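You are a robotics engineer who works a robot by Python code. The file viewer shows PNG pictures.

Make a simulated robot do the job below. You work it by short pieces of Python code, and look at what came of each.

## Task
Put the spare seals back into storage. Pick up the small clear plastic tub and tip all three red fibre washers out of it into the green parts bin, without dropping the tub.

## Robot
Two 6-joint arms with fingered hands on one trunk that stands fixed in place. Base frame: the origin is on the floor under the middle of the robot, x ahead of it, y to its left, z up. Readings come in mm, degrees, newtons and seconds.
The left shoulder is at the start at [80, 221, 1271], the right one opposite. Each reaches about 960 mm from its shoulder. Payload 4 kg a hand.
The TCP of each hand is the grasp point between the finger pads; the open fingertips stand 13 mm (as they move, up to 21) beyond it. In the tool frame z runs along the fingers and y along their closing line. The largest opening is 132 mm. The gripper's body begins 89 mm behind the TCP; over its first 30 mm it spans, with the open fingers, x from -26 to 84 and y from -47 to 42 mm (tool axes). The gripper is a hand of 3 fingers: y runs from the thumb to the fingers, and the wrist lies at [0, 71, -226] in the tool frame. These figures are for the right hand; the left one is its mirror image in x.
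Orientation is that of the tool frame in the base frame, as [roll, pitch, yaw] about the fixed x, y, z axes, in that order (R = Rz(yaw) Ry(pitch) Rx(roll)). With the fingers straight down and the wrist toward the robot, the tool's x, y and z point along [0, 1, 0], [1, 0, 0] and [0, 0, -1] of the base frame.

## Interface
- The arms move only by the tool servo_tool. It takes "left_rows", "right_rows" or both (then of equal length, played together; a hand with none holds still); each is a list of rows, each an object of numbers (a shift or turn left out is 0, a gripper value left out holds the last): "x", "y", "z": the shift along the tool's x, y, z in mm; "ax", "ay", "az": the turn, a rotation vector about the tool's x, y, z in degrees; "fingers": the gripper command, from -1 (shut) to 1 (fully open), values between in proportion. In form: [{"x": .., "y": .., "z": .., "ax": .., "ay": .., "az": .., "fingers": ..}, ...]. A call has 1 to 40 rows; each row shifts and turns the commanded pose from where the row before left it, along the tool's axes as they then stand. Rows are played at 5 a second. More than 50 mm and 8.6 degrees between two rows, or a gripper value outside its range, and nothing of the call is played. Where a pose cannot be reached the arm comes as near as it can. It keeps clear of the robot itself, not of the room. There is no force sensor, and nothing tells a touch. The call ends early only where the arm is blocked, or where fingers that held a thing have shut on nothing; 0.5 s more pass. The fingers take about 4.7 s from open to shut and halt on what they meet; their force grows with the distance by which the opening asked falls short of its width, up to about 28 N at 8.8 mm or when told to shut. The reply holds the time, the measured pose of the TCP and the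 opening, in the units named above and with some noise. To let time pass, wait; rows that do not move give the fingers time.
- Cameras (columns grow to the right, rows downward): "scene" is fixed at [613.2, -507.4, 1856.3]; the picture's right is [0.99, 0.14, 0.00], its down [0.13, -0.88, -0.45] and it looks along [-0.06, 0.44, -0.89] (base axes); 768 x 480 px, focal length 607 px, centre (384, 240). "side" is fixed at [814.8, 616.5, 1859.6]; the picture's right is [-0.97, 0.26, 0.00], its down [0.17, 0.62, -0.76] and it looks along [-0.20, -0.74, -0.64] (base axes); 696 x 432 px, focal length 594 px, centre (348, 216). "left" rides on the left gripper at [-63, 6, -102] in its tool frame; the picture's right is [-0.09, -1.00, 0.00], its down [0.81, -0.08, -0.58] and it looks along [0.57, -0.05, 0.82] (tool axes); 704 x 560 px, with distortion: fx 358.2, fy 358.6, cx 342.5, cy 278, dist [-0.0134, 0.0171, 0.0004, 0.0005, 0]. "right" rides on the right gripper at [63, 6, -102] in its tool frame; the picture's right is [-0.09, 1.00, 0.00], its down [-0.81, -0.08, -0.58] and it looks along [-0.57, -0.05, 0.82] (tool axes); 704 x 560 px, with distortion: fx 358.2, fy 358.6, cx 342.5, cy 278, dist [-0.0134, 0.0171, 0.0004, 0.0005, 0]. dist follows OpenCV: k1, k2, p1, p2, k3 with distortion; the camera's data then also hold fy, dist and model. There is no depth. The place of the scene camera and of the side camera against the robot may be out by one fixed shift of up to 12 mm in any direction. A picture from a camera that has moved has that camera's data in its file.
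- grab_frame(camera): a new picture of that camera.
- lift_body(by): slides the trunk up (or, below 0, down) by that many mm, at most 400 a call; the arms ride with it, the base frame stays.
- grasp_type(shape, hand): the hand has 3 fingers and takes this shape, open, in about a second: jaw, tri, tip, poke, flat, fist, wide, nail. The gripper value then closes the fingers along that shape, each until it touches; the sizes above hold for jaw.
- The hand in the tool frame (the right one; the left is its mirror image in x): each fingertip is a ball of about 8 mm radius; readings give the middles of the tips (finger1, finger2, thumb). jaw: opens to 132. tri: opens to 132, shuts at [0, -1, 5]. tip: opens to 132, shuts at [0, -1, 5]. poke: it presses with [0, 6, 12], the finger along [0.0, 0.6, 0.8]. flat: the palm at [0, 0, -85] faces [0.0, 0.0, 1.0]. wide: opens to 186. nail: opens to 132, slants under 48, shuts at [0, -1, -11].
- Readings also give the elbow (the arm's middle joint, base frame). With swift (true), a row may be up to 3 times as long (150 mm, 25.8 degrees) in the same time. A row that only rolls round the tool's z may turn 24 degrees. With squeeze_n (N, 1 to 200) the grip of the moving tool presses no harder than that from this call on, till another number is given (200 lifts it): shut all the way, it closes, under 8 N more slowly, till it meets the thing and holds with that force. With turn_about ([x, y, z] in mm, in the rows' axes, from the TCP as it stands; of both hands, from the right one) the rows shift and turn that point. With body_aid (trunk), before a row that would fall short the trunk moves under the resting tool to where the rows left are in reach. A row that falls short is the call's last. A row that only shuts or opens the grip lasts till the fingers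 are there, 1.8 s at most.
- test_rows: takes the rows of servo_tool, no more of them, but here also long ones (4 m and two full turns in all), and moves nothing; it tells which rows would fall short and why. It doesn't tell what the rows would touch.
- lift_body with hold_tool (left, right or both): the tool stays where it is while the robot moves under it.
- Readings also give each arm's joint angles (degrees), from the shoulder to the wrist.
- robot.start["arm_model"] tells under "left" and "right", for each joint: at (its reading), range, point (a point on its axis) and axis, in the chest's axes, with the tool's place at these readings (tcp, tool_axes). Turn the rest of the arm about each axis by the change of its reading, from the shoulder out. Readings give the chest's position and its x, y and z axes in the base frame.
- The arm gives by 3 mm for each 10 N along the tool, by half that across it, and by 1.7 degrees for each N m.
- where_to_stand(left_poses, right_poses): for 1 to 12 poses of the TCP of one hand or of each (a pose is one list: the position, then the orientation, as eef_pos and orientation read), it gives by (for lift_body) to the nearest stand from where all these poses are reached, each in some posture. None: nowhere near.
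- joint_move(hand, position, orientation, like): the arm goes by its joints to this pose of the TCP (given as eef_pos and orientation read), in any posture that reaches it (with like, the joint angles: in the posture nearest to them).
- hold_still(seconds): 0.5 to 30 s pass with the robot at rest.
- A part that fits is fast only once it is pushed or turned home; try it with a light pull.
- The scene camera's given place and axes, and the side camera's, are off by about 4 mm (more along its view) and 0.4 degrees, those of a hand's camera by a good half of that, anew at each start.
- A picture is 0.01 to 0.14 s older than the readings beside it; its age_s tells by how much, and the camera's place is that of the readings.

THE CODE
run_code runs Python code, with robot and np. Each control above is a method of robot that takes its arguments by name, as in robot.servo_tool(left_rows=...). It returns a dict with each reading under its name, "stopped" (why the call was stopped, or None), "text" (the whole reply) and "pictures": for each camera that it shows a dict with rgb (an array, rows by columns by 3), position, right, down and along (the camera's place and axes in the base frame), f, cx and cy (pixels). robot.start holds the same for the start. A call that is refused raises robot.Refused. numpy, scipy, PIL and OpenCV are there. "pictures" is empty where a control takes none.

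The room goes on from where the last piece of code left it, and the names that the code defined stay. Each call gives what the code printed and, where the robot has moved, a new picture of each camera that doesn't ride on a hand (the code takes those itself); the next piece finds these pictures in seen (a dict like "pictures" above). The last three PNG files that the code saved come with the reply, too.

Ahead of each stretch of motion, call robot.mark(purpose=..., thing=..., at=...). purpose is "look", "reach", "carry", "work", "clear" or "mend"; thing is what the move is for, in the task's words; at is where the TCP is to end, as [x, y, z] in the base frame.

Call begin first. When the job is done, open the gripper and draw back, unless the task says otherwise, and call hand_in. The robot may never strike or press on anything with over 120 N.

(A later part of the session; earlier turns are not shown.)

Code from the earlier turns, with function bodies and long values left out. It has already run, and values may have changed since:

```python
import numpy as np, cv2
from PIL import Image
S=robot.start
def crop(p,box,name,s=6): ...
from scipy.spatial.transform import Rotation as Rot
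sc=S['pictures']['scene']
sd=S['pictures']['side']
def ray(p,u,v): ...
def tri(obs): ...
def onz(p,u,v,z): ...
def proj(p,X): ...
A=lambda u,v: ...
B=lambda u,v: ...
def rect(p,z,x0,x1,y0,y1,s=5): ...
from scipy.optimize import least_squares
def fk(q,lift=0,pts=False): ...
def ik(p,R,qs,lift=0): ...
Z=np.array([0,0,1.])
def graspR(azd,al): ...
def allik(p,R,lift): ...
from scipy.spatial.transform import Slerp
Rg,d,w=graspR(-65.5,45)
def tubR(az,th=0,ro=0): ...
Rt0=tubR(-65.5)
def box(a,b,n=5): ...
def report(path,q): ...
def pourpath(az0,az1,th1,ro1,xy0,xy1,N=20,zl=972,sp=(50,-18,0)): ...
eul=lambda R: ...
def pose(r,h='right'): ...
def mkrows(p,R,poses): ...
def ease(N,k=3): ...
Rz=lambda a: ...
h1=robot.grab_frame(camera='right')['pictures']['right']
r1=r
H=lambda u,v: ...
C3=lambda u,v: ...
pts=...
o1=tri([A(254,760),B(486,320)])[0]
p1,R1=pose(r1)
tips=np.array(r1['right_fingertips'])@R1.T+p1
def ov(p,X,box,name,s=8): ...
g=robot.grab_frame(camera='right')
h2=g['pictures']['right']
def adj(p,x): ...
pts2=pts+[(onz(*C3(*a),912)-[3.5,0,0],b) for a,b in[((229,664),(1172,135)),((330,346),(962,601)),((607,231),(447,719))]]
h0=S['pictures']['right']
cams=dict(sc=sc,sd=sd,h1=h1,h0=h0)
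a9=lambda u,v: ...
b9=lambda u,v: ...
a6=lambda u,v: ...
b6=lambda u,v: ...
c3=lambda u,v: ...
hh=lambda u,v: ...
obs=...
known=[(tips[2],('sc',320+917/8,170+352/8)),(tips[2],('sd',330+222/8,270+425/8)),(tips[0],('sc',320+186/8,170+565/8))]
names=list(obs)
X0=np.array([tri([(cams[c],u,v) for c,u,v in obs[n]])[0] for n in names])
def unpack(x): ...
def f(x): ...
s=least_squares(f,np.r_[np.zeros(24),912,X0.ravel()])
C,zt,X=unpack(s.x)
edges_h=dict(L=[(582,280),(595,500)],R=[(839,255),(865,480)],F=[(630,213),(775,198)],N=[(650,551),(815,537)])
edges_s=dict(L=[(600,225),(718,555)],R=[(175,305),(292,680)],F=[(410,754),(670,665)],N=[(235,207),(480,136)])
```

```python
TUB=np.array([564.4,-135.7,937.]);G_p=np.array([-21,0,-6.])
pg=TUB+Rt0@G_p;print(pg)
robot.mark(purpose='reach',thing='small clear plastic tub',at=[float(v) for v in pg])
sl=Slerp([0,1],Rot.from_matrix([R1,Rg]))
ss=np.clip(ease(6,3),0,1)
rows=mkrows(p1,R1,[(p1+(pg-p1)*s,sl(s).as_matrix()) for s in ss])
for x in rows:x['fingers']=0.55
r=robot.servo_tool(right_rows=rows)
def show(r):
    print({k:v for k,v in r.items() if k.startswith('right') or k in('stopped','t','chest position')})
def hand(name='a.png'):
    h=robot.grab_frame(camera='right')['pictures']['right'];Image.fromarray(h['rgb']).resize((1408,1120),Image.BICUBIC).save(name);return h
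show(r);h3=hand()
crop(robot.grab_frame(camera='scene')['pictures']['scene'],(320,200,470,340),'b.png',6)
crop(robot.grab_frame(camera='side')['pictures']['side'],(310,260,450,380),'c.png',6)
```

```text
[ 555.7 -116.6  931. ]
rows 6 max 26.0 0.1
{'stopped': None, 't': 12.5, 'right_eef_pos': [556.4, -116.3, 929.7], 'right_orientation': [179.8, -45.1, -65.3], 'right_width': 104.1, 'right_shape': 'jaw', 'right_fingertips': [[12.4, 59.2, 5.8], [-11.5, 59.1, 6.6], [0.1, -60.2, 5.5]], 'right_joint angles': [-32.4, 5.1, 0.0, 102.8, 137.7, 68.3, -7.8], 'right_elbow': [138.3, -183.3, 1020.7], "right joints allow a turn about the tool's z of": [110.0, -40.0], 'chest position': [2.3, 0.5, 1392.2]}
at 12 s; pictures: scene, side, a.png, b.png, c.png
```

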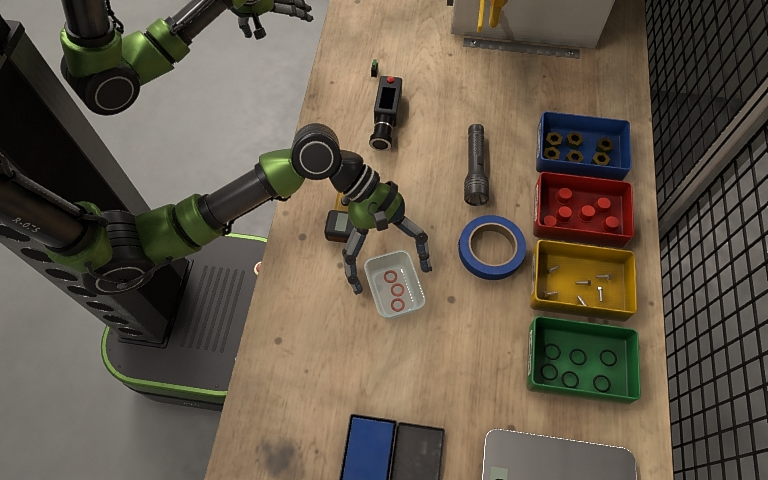

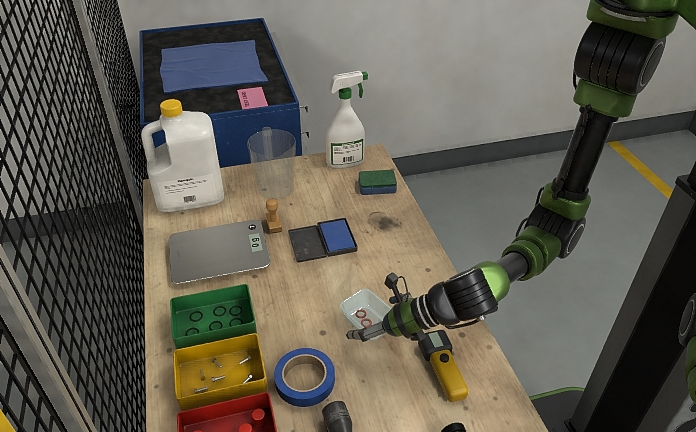

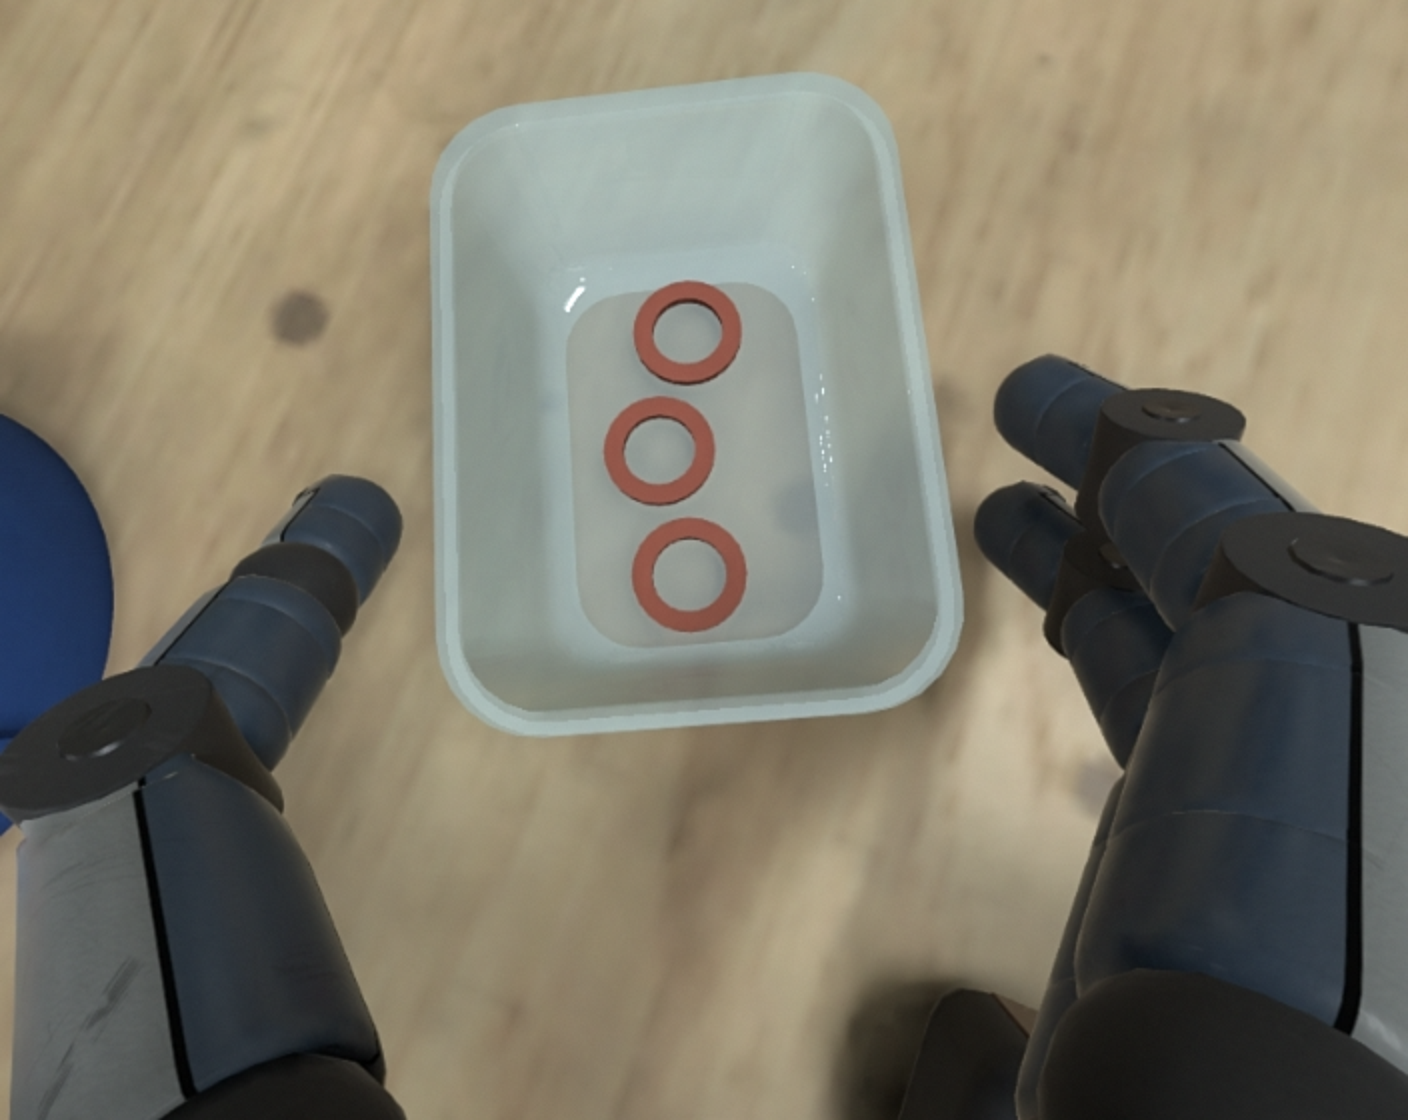

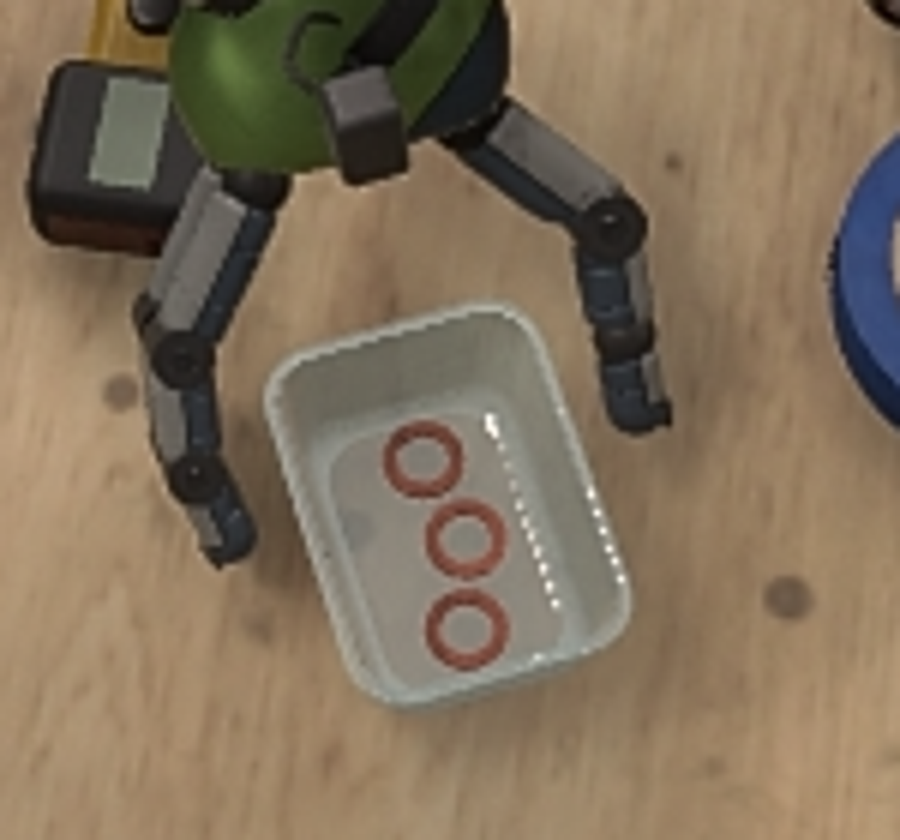

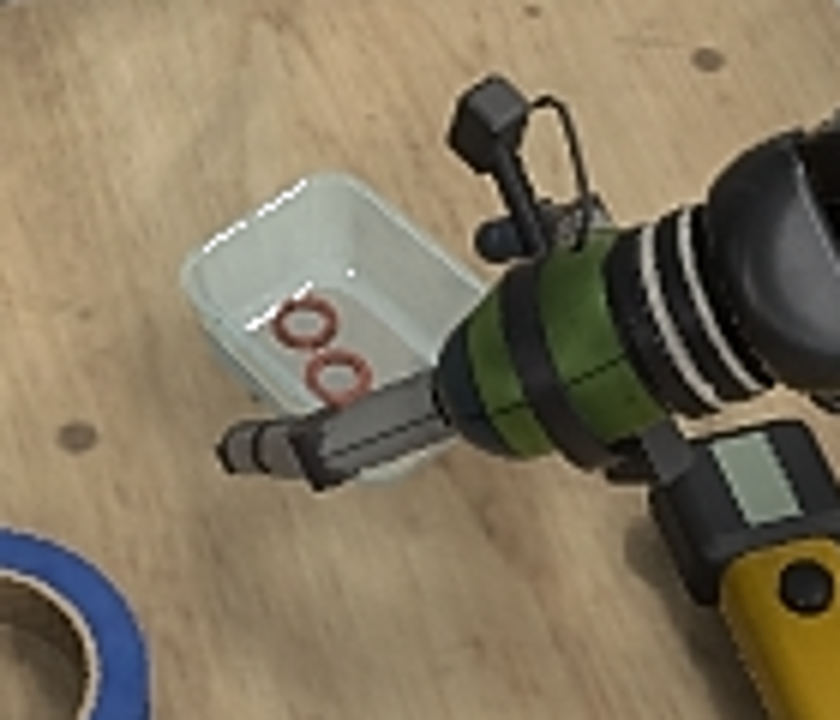

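```python
for a,b in [((720,482),(689,574)),((717,339),(687,331)),((474,331),(300,317))]:
    print(tri([(h1,a[0]/2,a[1]/2),(h3,b[0]/2,b[1]/2)]))
e3=dict(L=[(430,220),(435,630)],R=[(901,160),(963,595)],F=[(520,104),(790,73)],N=[(560,737),(860,714)])
for z in (933,937,941):
    print('z',z)
    for cam,E in((h1,edges_h),(h3,e3)):
        o={k:np.array([onz(cam,p[0]/2,p[1]/2,z) for p in v]) for k,v in E.items()}
        print('  w',o['L']@w,o['R']@w,'d',o['F']@d,o['N']@d, (o['L']@w-o['R']@w).mean().round(1),(o['F']@d-o['N']@d).mean().round(1))
p2,R2=pose(r);tp=np.array(r['right_fingertips'])@R2.T+p2;print(tp,tp@w,tp@d)
```

```text
(array([ 555.2, -112.6,  900.9]), [np.float64(1.1), np.float64(1.1)])
(array([ 581.4, -177.1,  869.8]), [np.float64(0.4), np.float64(0.4)])
(array([ 665.1, -139. ,  894.6]), [np.float64(0.0), np.float64(0.0)])
z 933
  w [498.4 497.8] [416.5 416.9] d [416.9 416.7] [304.8 304.9] 81.4 111.9
  w [499.2 498.2] [413.9 413.1] d [418.2 418.6] [302.9 303.7] 85.2 115.1
z 937
  w [497.7 497.1] [417.4 417.7] d [413.9 413.7] [304.1 304.2] 79.8 109.7
  w [497.5 496.5] [415.1 414.4] d [414.4 414.8] [303.1 303.9] 82.3 111.1
z 941
  w [497.  496.4] [418.2 418.6] d [411.  410.8] [303.3 303.4] 78.3 107.6
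  w [495.8 494.9] [416.4 415.7] d [410.6 411. ] [303.4 304.1] 79.3 107.1
[[ 507.9 -152.6  934.5]
 [ 501.2 -137.7  917. ]
 [ 612.8  -94.9  925.7]] [398.9 398.9 518.3] [349.5 333.2 340.5]
at 12 s; pictures: none, as the robot has not moved
```

```python
pg2=p2-4*Z-1.5*w
robot.mark(purpose='reach',thing='small clear plastic tub',at=[float(v) for v in pg2])
rows=mkrows(p2,R2,[(pg2,R2)]);rows[0]['fingers']=0.4
rows+=[{'fingers':-1}]
r=robot.servo_tool(right_rows=rows,squeeze_n=10)
show(r);h4=hand();rgrasp=r
crop(robot.grab_frame(camera='scene')['pictures']['scene'],(320,200,470,340),'b.png',6)
```

```text
rows 1 max 4.3 0.0
{'stopped': None, 't': 15.0, 'right_eef_pos': [554.8, -117.7, 926.4], 'right_orientation': [179.8, -45.1, -65.2], 'right_width': 64.8, 'right_shape': 'jaw', 'right_fingertips': [[12.1, 41.1, 4.9], [-12.4, 38.8, 4.5], [-0.1, -42.2, 3.7]], 'right_joint angles': [-32.5, 4.8, 0.0, 102.4, 137.5, 67.8, -7.3], 'right_elbow': [134.4, -185.2, 1020.9], "right joints allow a turn about the tool's z of": [110.0, -40.0], 'chest position': [2.3, 0.6, 1392.2]}
at 15 s; pictures: scene, side, a.png, b.png
```

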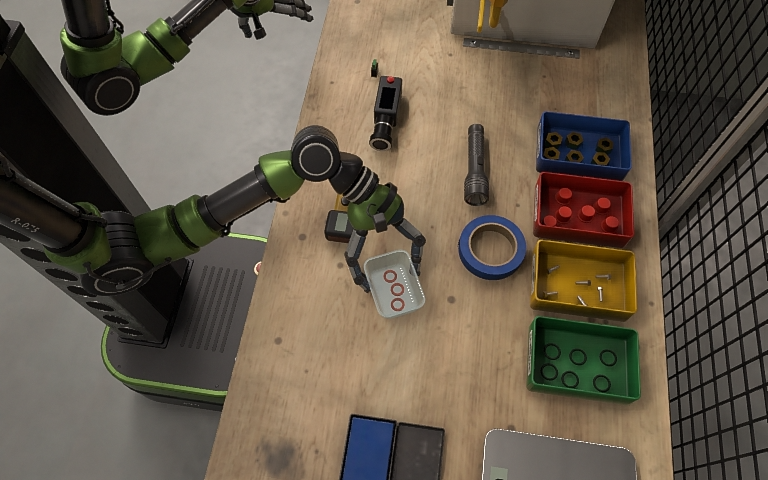

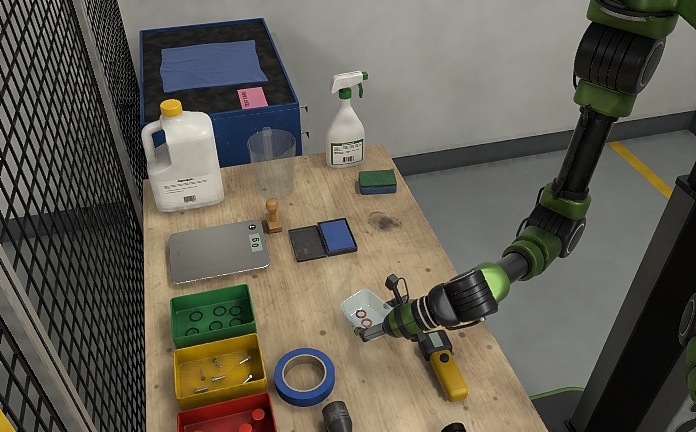

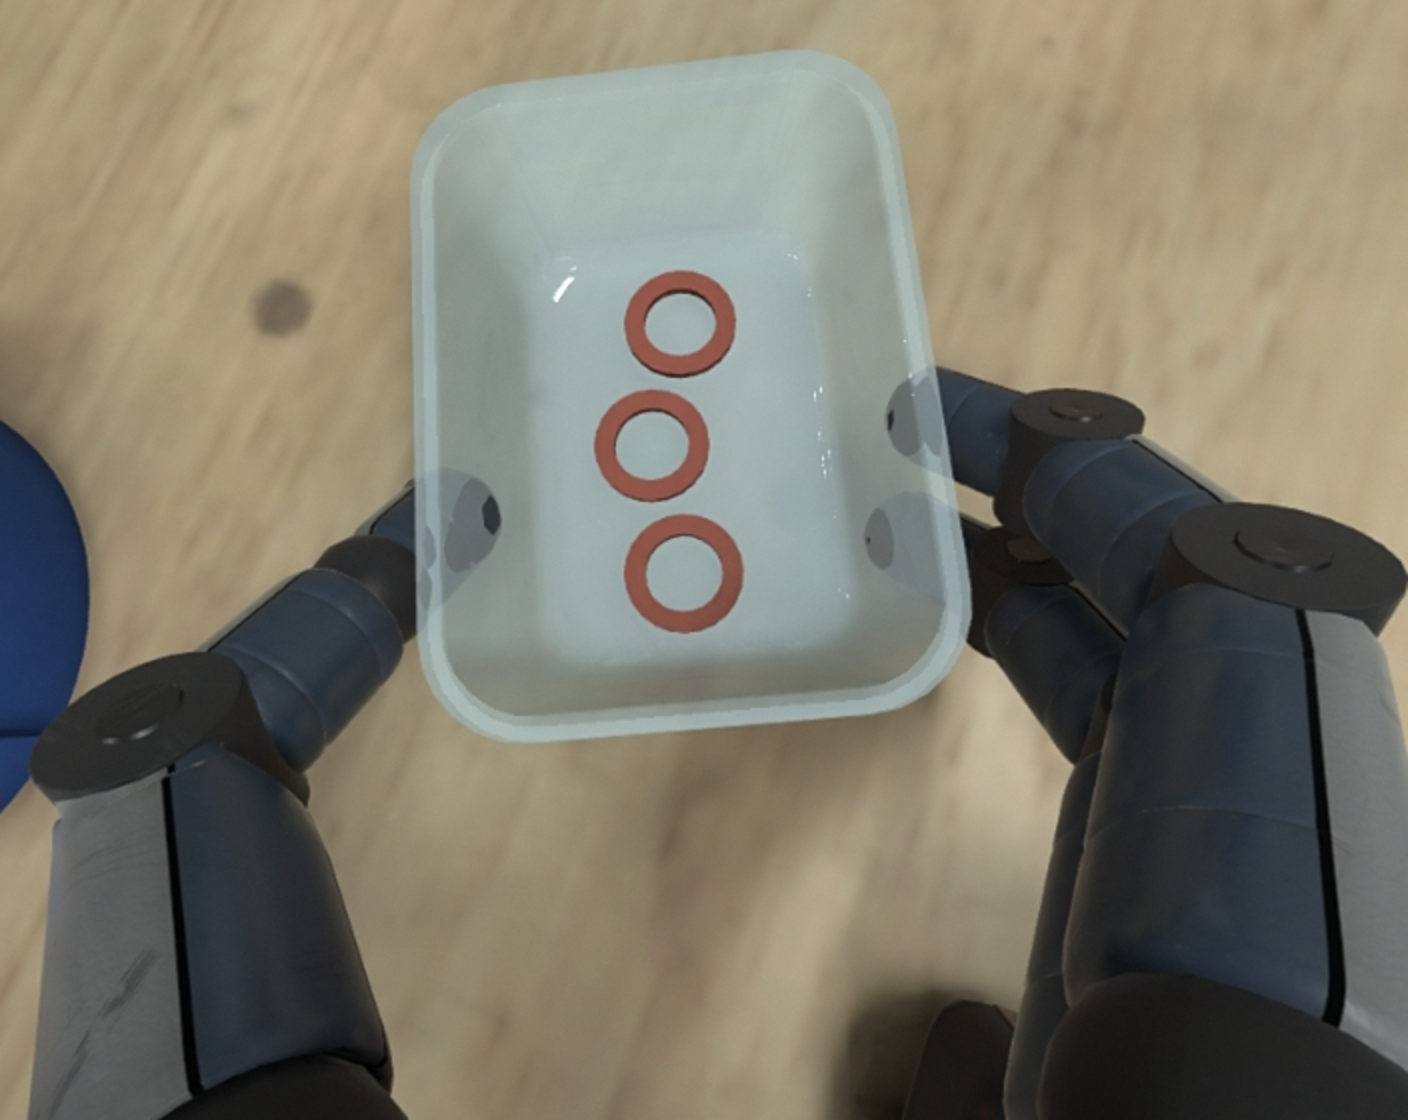

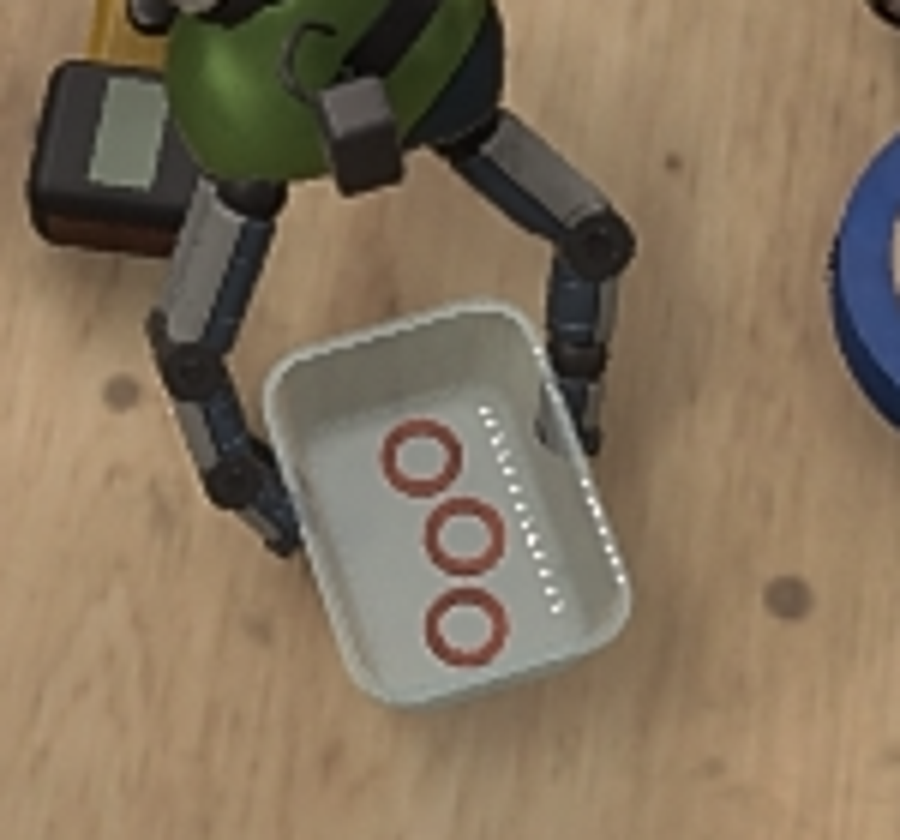

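```python
p3,R3=pose(r)
G_p=Rt0.T@(p3-(TUB+[-.5,0,1]));G_R=Rt0.T@R3;print(G_p)
tubpts=np.array([[sx*a,sy*b,z] for sx in(-1,1) for sy in(-1,1) for a,b,z in((55,27,0),(42,40,0),(51,36,0),(46,31,-37))])
path=pourpath(-62,-160,126,10,(842,-198),(876,-217),N=30,zl=962)
report(path[::3],np.array(r['right_joint angles']))
pe,Re=path[0][:2]
def bez(P,n=200):
    t=np.linspace(0,1,n)[:,None];P=[np.array(a,float) for a in P]
    c=(1-t)**3*P[0]+3*(1-t)**2*t*P[1]+3*(1-t)*t**2*P[2]+t**3*P[3]
    L=np.r_[0,np.cumsum(np.linalg.norm(np.diff(c,axis=0),axis=1))];L/=L[-1]
    return lambda s:np.array([np.interp(s,L,c[:,i]) for i in range(3)])
bz=bez([p3,p3+Z*90,pe+[-200,0,10],pe]);sl=Slerp([0,1],Rot.from_matrix([R3,Re]))
cp=[(bz(s),sl(s).as_matrix()) for s in np.clip(ease(15,4),0,1)]
print(robot.test_rows(right_rows=mkrows(p3,R3,cp+path[2::2]))['text'])
robot.mark(purpose='carry',thing='small clear plastic tub',at=[float(v) for v in pe])
r=robot.servo_tool(right_rows=mkrows(p3,R3,cp));show(r);h5=hand()
```

```text
[-20.2  -0.8 -11.6]
tilt   0 dir    0 [ 824. -128.  987.] [-18.  46.  49. 145.  47. -14.] 0.0 elb [ 360. 1158.] wr [ 687.  -20. 1147.] f [ 788. -140.  963.] b [ 827.  -33. 1030.]
tilt  13 dir  -52 [ 838. -130. 1002.] [-16.  45.  53. 148.  45.  -6.] 0.0 elb [ 361. 1155.] wr [ 692.  -45. 1167.] f [ 784. -142.  968.] b [ 759.  -81. 1047.]
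tilt  27 dir  -49 [ 850. -135. 1014.] [-14.  44.  57. 151.  42.   3.] 0.0 elb [ 360. 1149.] wr [ 693.  -72. 1180.] f [ 799. -135.  974.] b [ 770.  -89. 1062.]
tilt  40 dir  -47 [ 860. -143. 1025.] [-11.  42.  61. 153.  39.  14.] 0.0 elb [ 355. 1141.] wr [ 690. -101. 1184.] f [ 813. -130.  981.] b [ 778. -101. 1073.]
tilt  53 dir  -44 [ 866. -153. 1032.] [ -9.  40.  65. 153.  35.  26.] 0.0 elb [ 347. 1130.] wr [ 684. -129. 1181.] f [ 826. -127.  988.] b [ 784. -114. 1081.]
tilt  66 dir  -41 [ 870. -166. 1036.] [ -6.  37.  67. 151.  31.  41.] 0.0 elb [ 337. 1117.] wr [ 675. -155. 1169.] f [ 829. -170.  986.] b [ 764. -238. 1061.]
tilt  79 dir  -37 [ 871. -180. 1037.] [ -4.  34.  69. 145.  27.  59.] 0.0 elb [ 323. 1104.] wr [ 663. -179. 1150.] f [ 835. -170.  983.] b [ 758. -245. 1036.]
tilt  92 dir  -33 [ 867. -194. 1041.] [ -2.  31.  72. 137.  25.  80.] 0.0 elb [ 308. 1092.] wr [ 649. -196. 1133.] f [ 839. -169.  988.] b [ 751. -247. 1016.]
tilt 104 dir  -27 [ 861. -207. 1042.] [ -1.  28.  73. 125.  24. 105.] 0.0 elb [ 292. 1081.] wr [ 635. -208. 1110.] f [ 841. -170.  992.] b [ 745. -243.  995.]
tilt 116 dir  -20 [ 854. -221. 1039.] [ -1.  26.  72. 113.  25. 131.] 0.0 elb [ 278. 1072.] wr [ 622. -214. 1084.] f [ 842. -173.  997.] b [ 741. -235.  975.]
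tilt 126 dir  -10 [ 847. -233. 1032.] [ -1.  24.  70. 102.  28. 155.] 0.0 elb [ 268. 1065.] wr [ 612. -214. 1056.] f [ 842. -176. 1000.] b [ 741. -224.  957.]
rows 30 max 27.3 9.5
every row is in reach
right fingertips at the last pose, as now bent (base frame): [[841.0, -194.0, 1013.0], [844.0, -192.0, 1037.0], [861.0, -272.0, 1037.0]]
rows 15 max 27.3 0.3
{'stopped': None, 't': 18.5, 'right_eef_pos': [824.5, -128.2, 988.7], 'right_orientation': [179.7, -44.8, -61.7], 'right_width': 64.6, 'right_shape': 'jaw', 'right_fingertips': [[12.1, 41.1, 4.9], [-12.4, 38.8, 4.5], [-0.1, -42.2, 3.7]], 'right_joint angles': [-18.2, 45.3, 0.0, 50.2, 145.5, 47.8, -14.9], 'right_elbow': [356.3, -129.5, 1155.0], "right joints allow a turn about the tool's z of": [50.0, -20.0], 'chest position': [3.1, 0.5, 1391.7]}
at 19 s; pictures: scene, side, a.png
```

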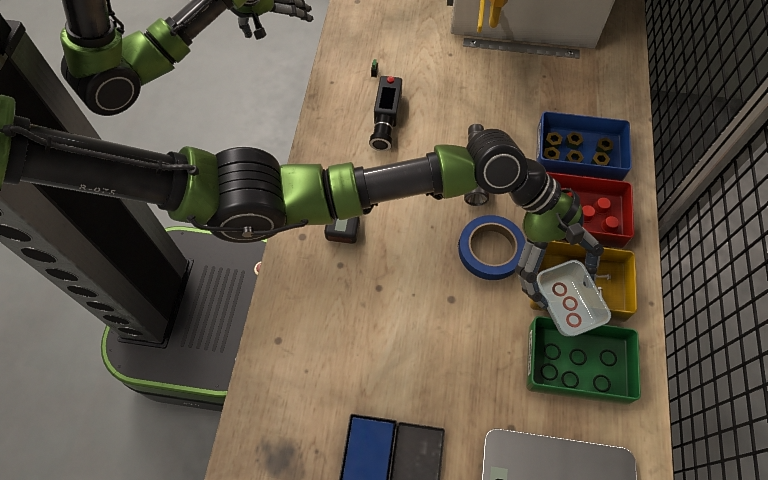

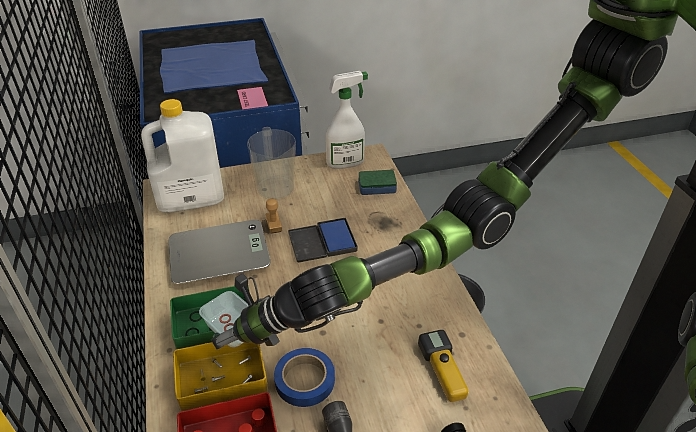

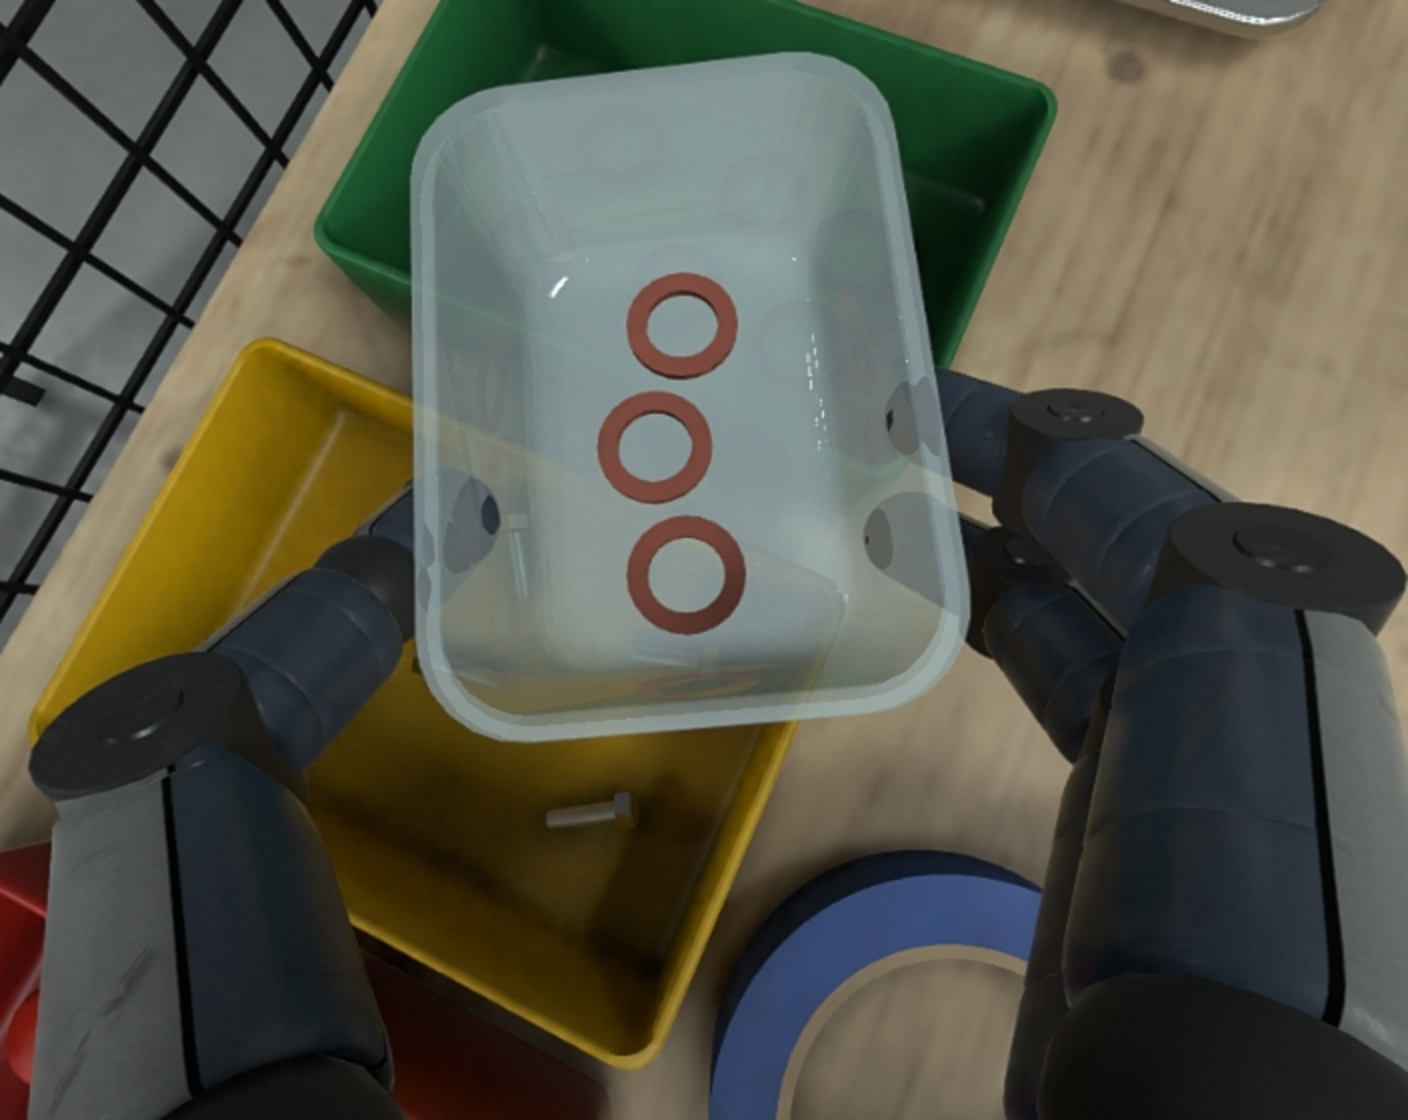

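```python
ca,cb=onz(h5,316/2,236/2,945),onz(h5,1054/2,90/2,945);print(ca,cb)
assert np.linalg.norm((ca+cb)[:2]/2-[870,-215])<8
full=pourpath(-62,-160,126,10,(842,-198),(878,-217),N=600,zl=961)
v=np.r_[.35,.7,np.ones(11),.85,.7,.6,np.full(13,.5),.3];ss=np.cumsum(v)/v.sum()
pp=[full[int(round(s*600))] for s in ss]
p4,R4=pose(r)
robot.mark(purpose='work',thing='tip the three red fibre washers into the green parts bin',at=[float(v) for v in pp[-1][0]])
r=robot.servo_tool(right_rows=mkrows(p4,R4,pp));show(r);h6=hand()
crop(robot.grab_frame(camera='scene')['pictures']['scene'],(480,260,680,440),'b.png',5)
crop(robot.grab_frame(camera='side')['pictures']['side'],(140,220,340,400),'c.png',5)
```

```text
[ 947.  -163.9  945. ] [ 792.8 -268.5  945. ]
rows 30 max 9.6 6.9
{'stopped': None, 't': 25.6, 'right_eef_pos': [848.9, -233.9, 1029.2], 'right_orientation': [-134.2, 78.0, -121.0], 'right_width': 64.6, 'right_shape': 'jaw', 'right_fingertips': [[12.1, 41.1, 4.9], [-12.4, 38.8, 4.5], [-0.1, -42.2, 3.7]], 'right_joint angles': [-0.7, 24.3, 0.0, 69.9, 99.8, 27.9, 157.4], 'right_elbow': [272.7, -215.7, 1066.4], "right joints allow a turn about the tool's z of": [60.0, -10.0], 'chest position': [3.2, 0.2, 1390.7]}
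at 26 s; pictures: scene, side, a.png, b.png, c.png
```

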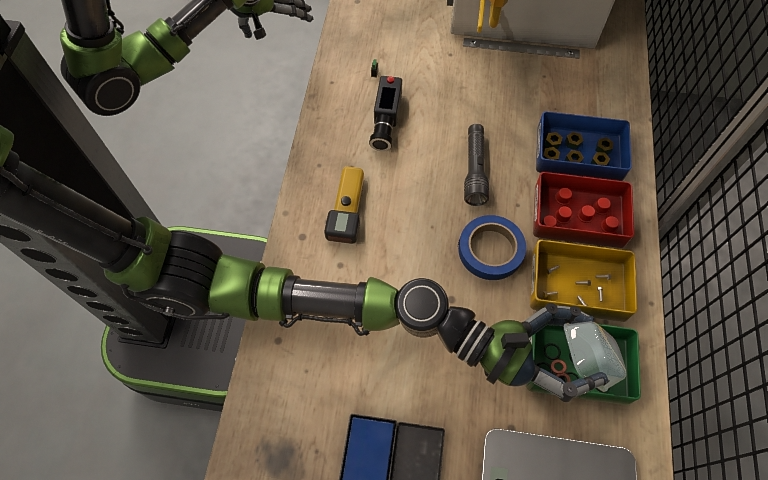

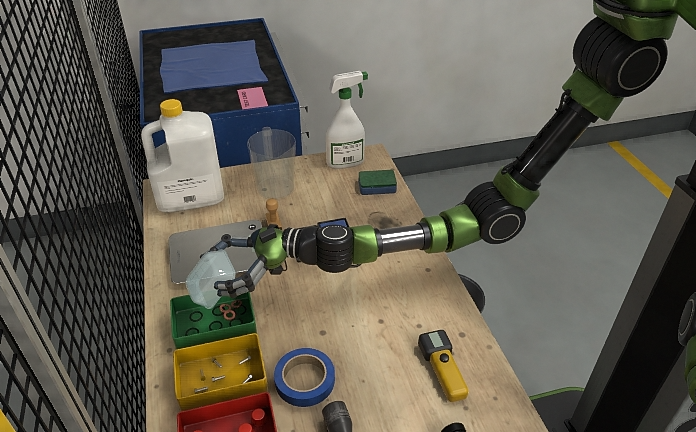

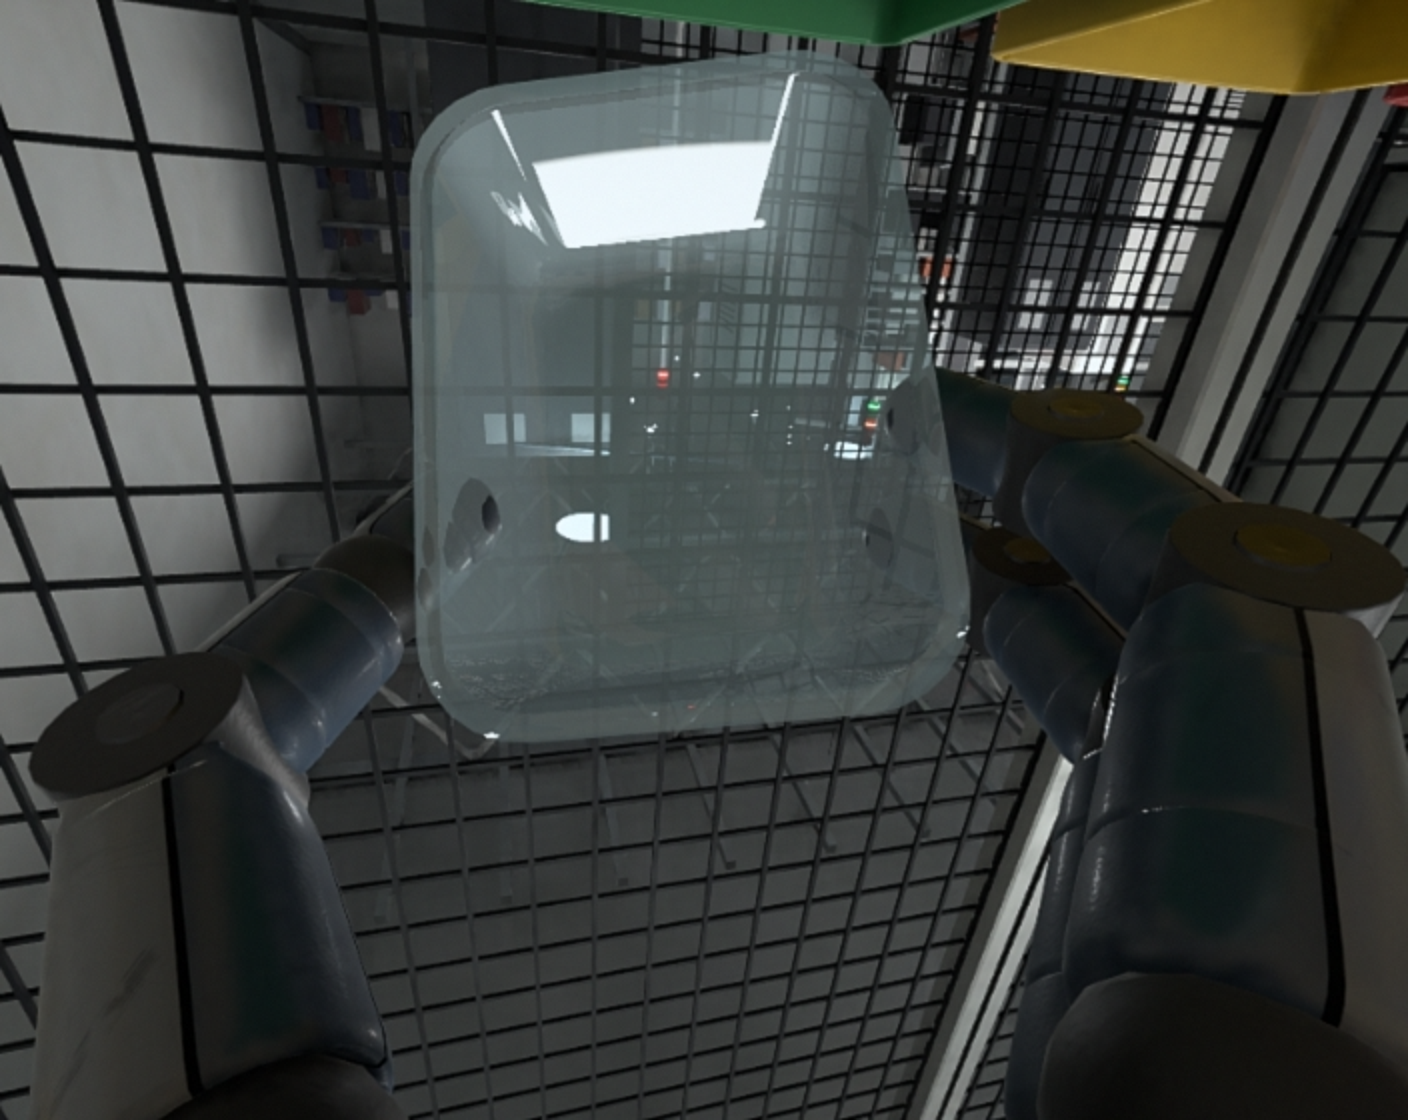

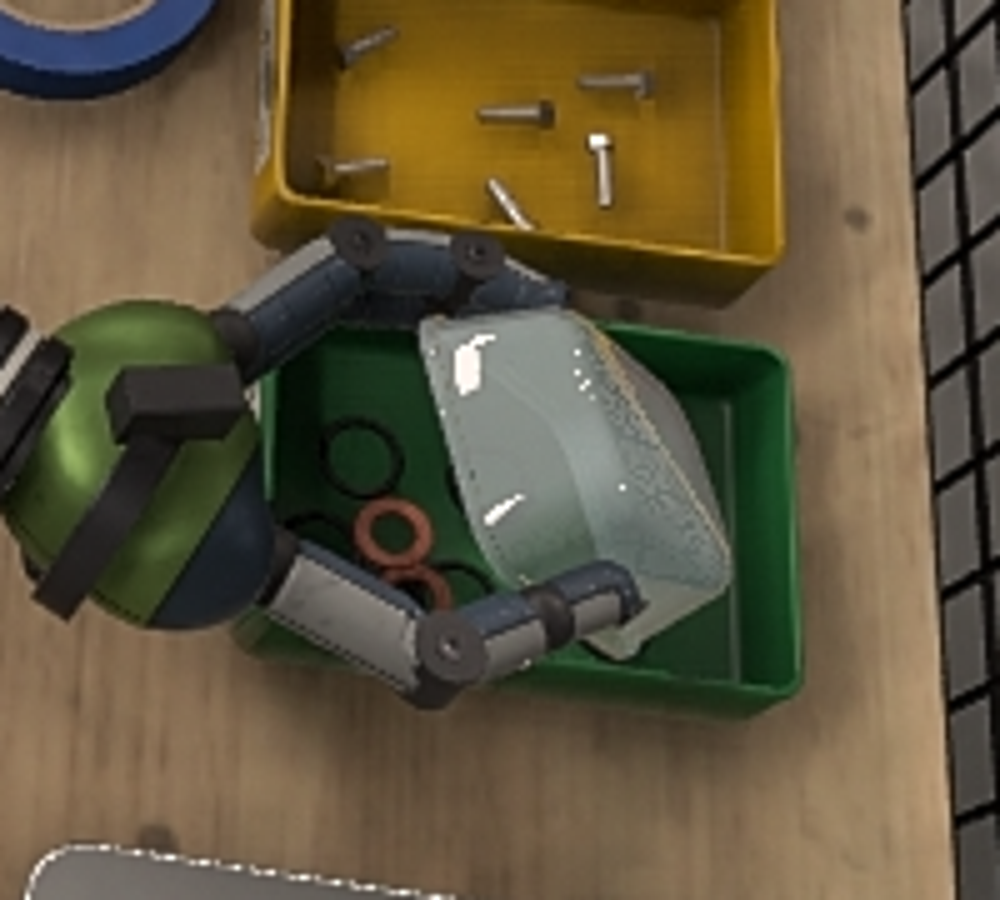

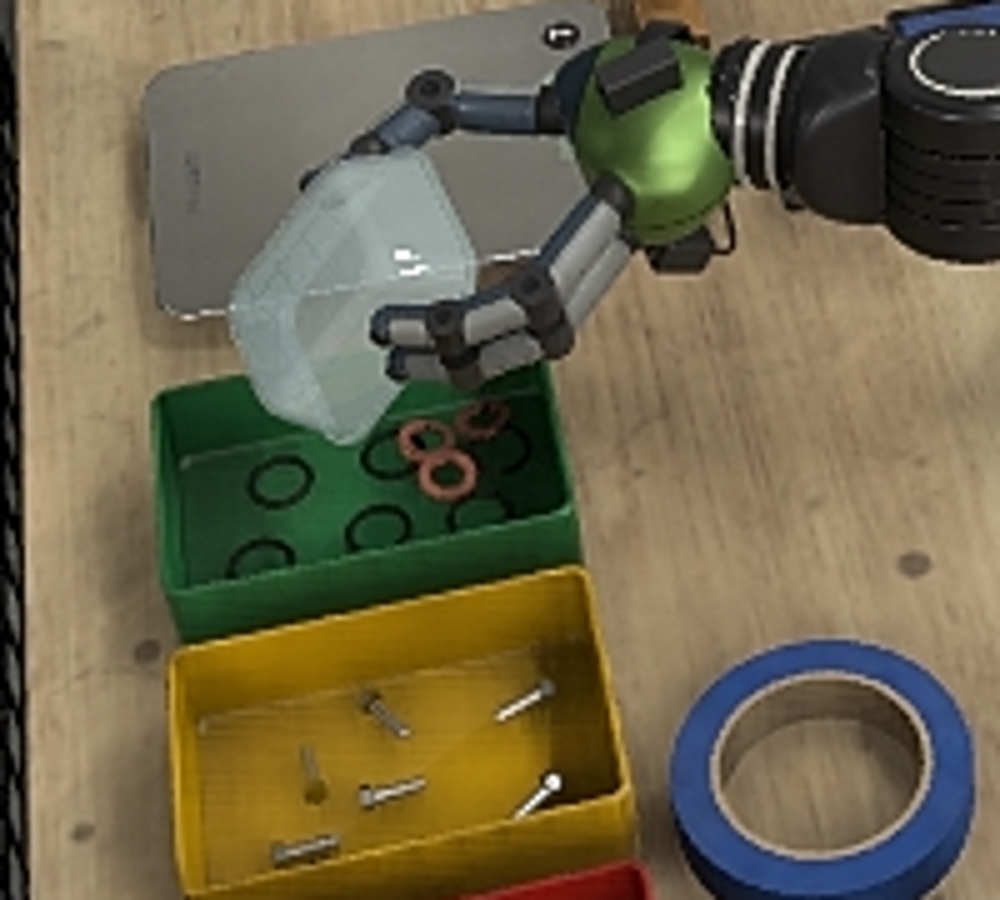

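```python
p5,R5=pose(r);qc=np.array(r['right_joint angles'])
pend=p3-Z*0.5
bz=bez([p5,p5+[-60,30,25],pend+Z*130,pend]);sl=Slerp([0,1],Rot.from_matrix([R5,R3]))
N=27
v=np.r_[.2,.4,.6,.8,np.ones(16),.95,.85,.7,.55,.4,.25,.12];sp_=np.cumsum(v)/v.sum()
sr=np.r_[np.clip(ease(21,2),0,1),np.ones(N-21)]
back=[]
for a,b in zip(sp_,sr):
    R=sl(b).as_matrix();p=bz(a);Rt=R@G_R.T;back.append((p,R,p-Rt@G_p,Rt))
report(back,qc)
print([int((tubpts@Rt.T+o)[:,2].min()) for _,_,o,Rt in back])
rows=mkrows(p5,R5,back);print(robot.test_rows(right_rows=rows)['text'])
```

```text
tilt 124 dir  -13 [ 846. -232. 1030.] [ -0.  24.  71. 102.  27. 152.] 0.0 elb [ 268. 1065.] wr [ 612. -216. 1057.] f [ 840. -177.  996.] b [ 739. -228.  956.]
tilt 120 dir  -17 [ 840. -230. 1032.] [ -0.  23.  74. 108.  26. 140.] 0.0 elb [ 263. 1062.] wr [ 607. -218. 1068.] f [ 831. -178.  994.] b [ 730. -235.  963.]
tilt 114 dir  -21 [ 831. -226. 1035.] [ -0.  22.  78. 117.  25. 124.] 0.0 elb [ 256. 1059.] wr [ 600. -219. 1083.] f [ 818. -179.  991.] b [ 717. -242.  973.]
tilt 108 dir  -24 [ 819. -220. 1037.] [ -0.  21.  83. 127.  26. 107.] 0.0 elb [ 249. 1055.] wr [ 590. -217. 1098.] f [ 801. -179.  990.] b [ 703. -248.  985.]
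tilt 102 dir  -28 [ 803. -214. 1040.] [ -1.  19.  87. 136.  28.  91.] 0.0 elb [ 240. 1051.] wr [ 578. -213. 1113.] f [ 781. -178.  990.] b [ 686. -251.  997.]
tilt  96 dir  -30 [ 787. -207. 1041.] [ -2.  18.  92. 143.  30.  77.] 0.0 elb [ 232. 1047.] wr [ 567. -207. 1127.] f [ 761. -178.  989.] b [ 670. -253. 1010.]
tilt  89 dir  -33 [ 772. -201. 1042.] [ -2.  17.  95. 148.  33.  65.] 0.0 elb [ 226. 1045.] wr [ 556. -200. 1140.] f [ 741. -178.  989.] b [ 654. -254. 1023.]
tilt  83 dir  -35 [ 756. -194. 1043.] [ -4.  16.  99. 152.  37.  55.] 0.0 elb [ 221. 1042.] wr [ 546. -191. 1152.] f [ 722. -179.  989.] b [ 640. -254. 1035.]
tilt  76 dir  -37 [ 740. -188. 1042.] [ -5.  15. 102. 154.  41.  46.] 0.0 elb [ 216. 1041.] wr [ 537. -181. 1163.] f [ 702. -180.  989.] b [ 627. -253. 1048.]
tilt  69 dir  -39 [ 724. -182. 1041.] [ -6.  15. 104. 156.  44.  37.] 0.0 elb [ 212. 1039.] wr [ 527. -169. 1172.] f [ 683. -181.  990.] b [ 614. -250. 1061.]
tilt  63 dir  -40 [ 708. -176. 1040.] [ -8.  14. 106. 156.  48.  30.] 0.0 elb [ 208. 1038.] wr [ 518. -157. 1180.] f [ 665. -181.  992.] b [ 602. -245. 1073.]
tilt  56 dir  -42 [ 692. -169. 1038.] [-10.  14. 108. 156.  52.  23.] 0.0 elb [ 204. 1037.] wr [ 510. -143. 1186.] f [ 647. -182.  993.] b [ 592. -239. 1084.]
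tilt  49 dir  -43 [ 676. -163. 1035.] [-12.  13. 110. 155.  55.  17.] 0.0 elb [ 201. 1036.] wr [ 501. -128. 1190.] f [ 635. -139.  991.] b [ 596. -121. 1085.]
tilt  42 dir  -45 [ 661. -157. 1032.] [-15.  13. 111. 154.  59.  12.] 0.0 elb [ 197. 1035.] wr [ 493. -112. 1192.] f [ 616. -139.  988.] b [ 582. -113. 1081.]
tilt  36 dir  -46 [ 645. -152. 1027.] [-17.  12. 111. 152.  62.   6.] 0.0 elb [ 192. 1034.] wr [ 485.  -96. 1191.] f [ 597. -140.  984.] b [ 567. -105. 1076.]
tilt  29 dir  -47 [ 630. -146. 1022.] [-20.  12. 111. 151.  65.   1.] 0.0 elb [ 187. 1032.] wr [ 476.  -79. 1188.] f [ 580. -141.  981.] b [ 553.  -97. 1070.]
tilt  22 dir  -49 [ 615. -140. 1015.] [-22.  11. 111. 148.  67.  -3.] 0.0 elb [ 181. 1031.] wr [ 468.  -62. 1182.] f [ 563. -142.  977.] b [ 539.  -89. 1063.]
tilt  15 dir  -50 [ 601. -135. 1007.] [-25.  10. 110. 146.  69.  -7.] 0.0 elb [ 176. 1030.] wr [ 460.  -45. 1173.] f [ 547. -142.  972.] b [ 525.  -82. 1053.]
tilt   8 dir  -51 [ 588. -130.  997.] [-27.  10. 109. 144.  71. -11.] 0.0 elb [ 170. 1029.] wr [ 452.  -28. 1161.] f [ 532. -143.  967.] b [ 513.  -75. 1042.]
tilt   3 dir  -52 [ 576. -126.  985.] [-29.   9. 108. 142.  72. -13.] 0.0 elb [ 163. 1027.] wr [ 444.  -14. 1147.] f [ 519. -143.  959.] b [ 501.  -70. 1029.]
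tilt   0 dir   93 [ 567. -122.  973.] [-31.   8. 106. 140.  72. -14.] 0.0 elb [ 156. 1025.] wr [ 437.   -6. 1132.] f [ 530. -132.  948.] b [ 575.  -27. 1015.]
tilt   0 dir   93 [ 561. -120.  960.] [-32.   7. 106. 139.  71. -12.] 0.0 elb [ 149. 1024.] wr [ 430.   -4. 1119.] f [ 524. -130.  935.] b [ 569.  -25. 1002.]
tilt   0 dir   93 [ 557. -119.  948.] [-32.   6. 105. 139.  70. -10.] 0.0 elb [ 144. 1023.] wr [ 427.   -3. 1108.] f [ 520. -129.  924.] b [566. -24. 991.]
tilt   0 dir   93 [ 556. -118.  939.] [-32.   5. 104. 138.  69.  -9.] 0.0 elb [ 141. 1022.] wr [ 425.   -2. 1098.] f [ 518. -128.  914.] b [564. -23. 982.]
tilt   0 dir   93 [ 555. -118.  932.] [-32.   5. 103. 138.  69.  -8.] 0.0 elb [ 140. 1022.] wr [ 424.   -2. 1092.] f [ 518. -128.  908.] b [563. -23. 975.]
tilt   0 dir   93 [ 555. -118.  928.] [-32.   5. 102. 138.  68.  -8.] 0.0 elb [ 139. 1021.] wr [ 424.   -2. 1087.] f [ 518. -128.  903.] b [563. -23. 971.]
tilt   0 dir   93 [ 555. -118.  926.] [-32.   5. 102. 138.  68.  -7.] 0.0 elb [ 139. 1021.] wr [ 424.   -2. 1085.] f [ 518. -128.  901.] b [563. -23. 969.]
[958, 957, 957, 958, 959, 961, 963, 966, 967, 966, 966, 966, 966, 966, 967, 967, 966, 965, 962, 956, 947, 934, 922, 913, 906, 902, 900]
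rows 27 max 17.1 7.3
every row is in reach
right fingertips at the last pose, as now bent (base frame): [[522.0, -146.0, 933.0], [517.0, -129.0, 916.0], [594.0, -102.0, 925.0]]
at 26 s; pictures: scene, side
```

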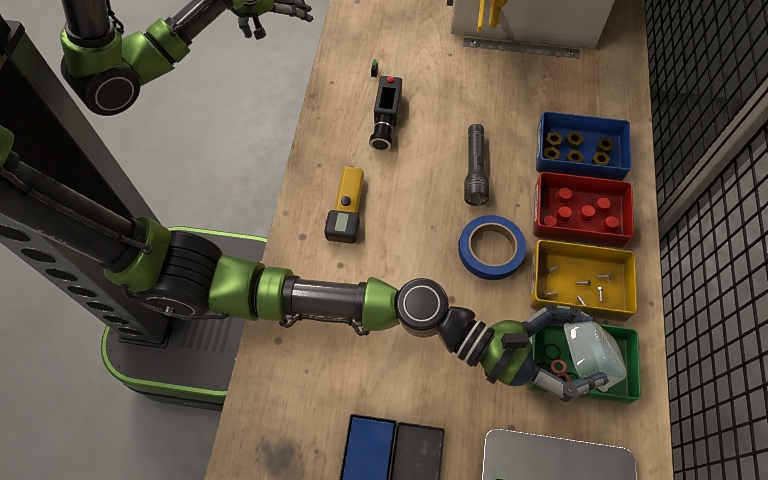

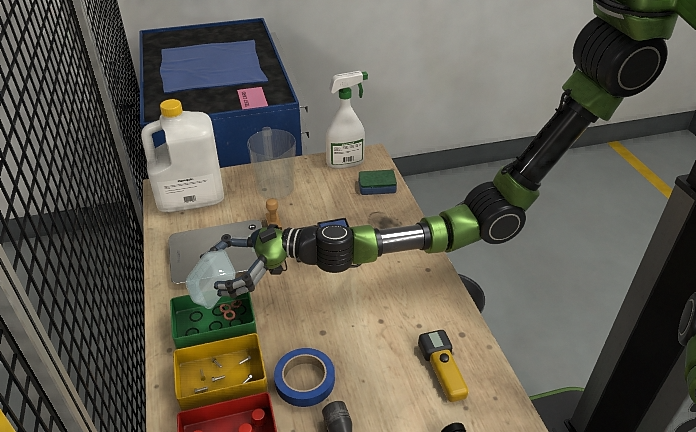

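```python
D=Re@R4.T;pc=pe+D@(pp[-1][0]-p4);Rc=D@pp[-1][1];print(pc,p5,Rot.from_matrix(Rc@R5.T).as_rotvec(degrees=True))
bz=bez([pc,pc+[-50,30,50],pend+Z*130,pend]);sl=Slerp([0,1],Rot.from_matrix([Rc,R3]))
rows=mkrows(pc,Rc,[(bz(a),sl(b).as_matrix()) for a,b in zip(sp_,sr)])
t=robot.test_rows(right_rows=rows)['text'];print(t);assert 'every row is in reach' in t
robot.mark(purpose='carry',thing='small clear plastic tub',at=[float(v) for v in pend])
r=robot.servo_tool(right_rows=rows);show(r);h7=hand()
crop(robot.grab_frame(camera='scene')['pictures']['scene'],(320,200,470,340),'b.png',6)
```

```text
[ 848.3 -232.3 1030.6] [ 848.9 -233.9 1029.2] [-0.   0.1  0.3]
rows 27 max 17.4 7.2
every row is in reach
right fingertips at the last pose, as now bent (base frame): [[524.0, -145.0, 931.0], [518.0, -129.0, 914.0], [595.0, -102.0, 923.0]]
{'stopped': None, 't': 31.8, 'right_eef_pos': [555.4, -116.7, 927.3], 'right_orientation': [180.0, -44.8, -65.3], 'right_width': 64.6, 'right_shape': 'jaw', 'right_fingertips': [[12.1, 41.1, 4.9], [-12.4, 38.8, 4.5], [-0.1, -42.2, 3.7]], 'right_joint angles': [-32.5, 5.0, 0.0, 102.5, 137.8, 67.9, -7.2], 'right_elbow': [140.4, -183.9, 1023.7], "right joints allow a turn about the tool's z of": [110.0, -40.0], 'chest position': [2.3, 0.9, 1391.6]}
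at 32 s; pictures: scene, side, a.png, b.png
```

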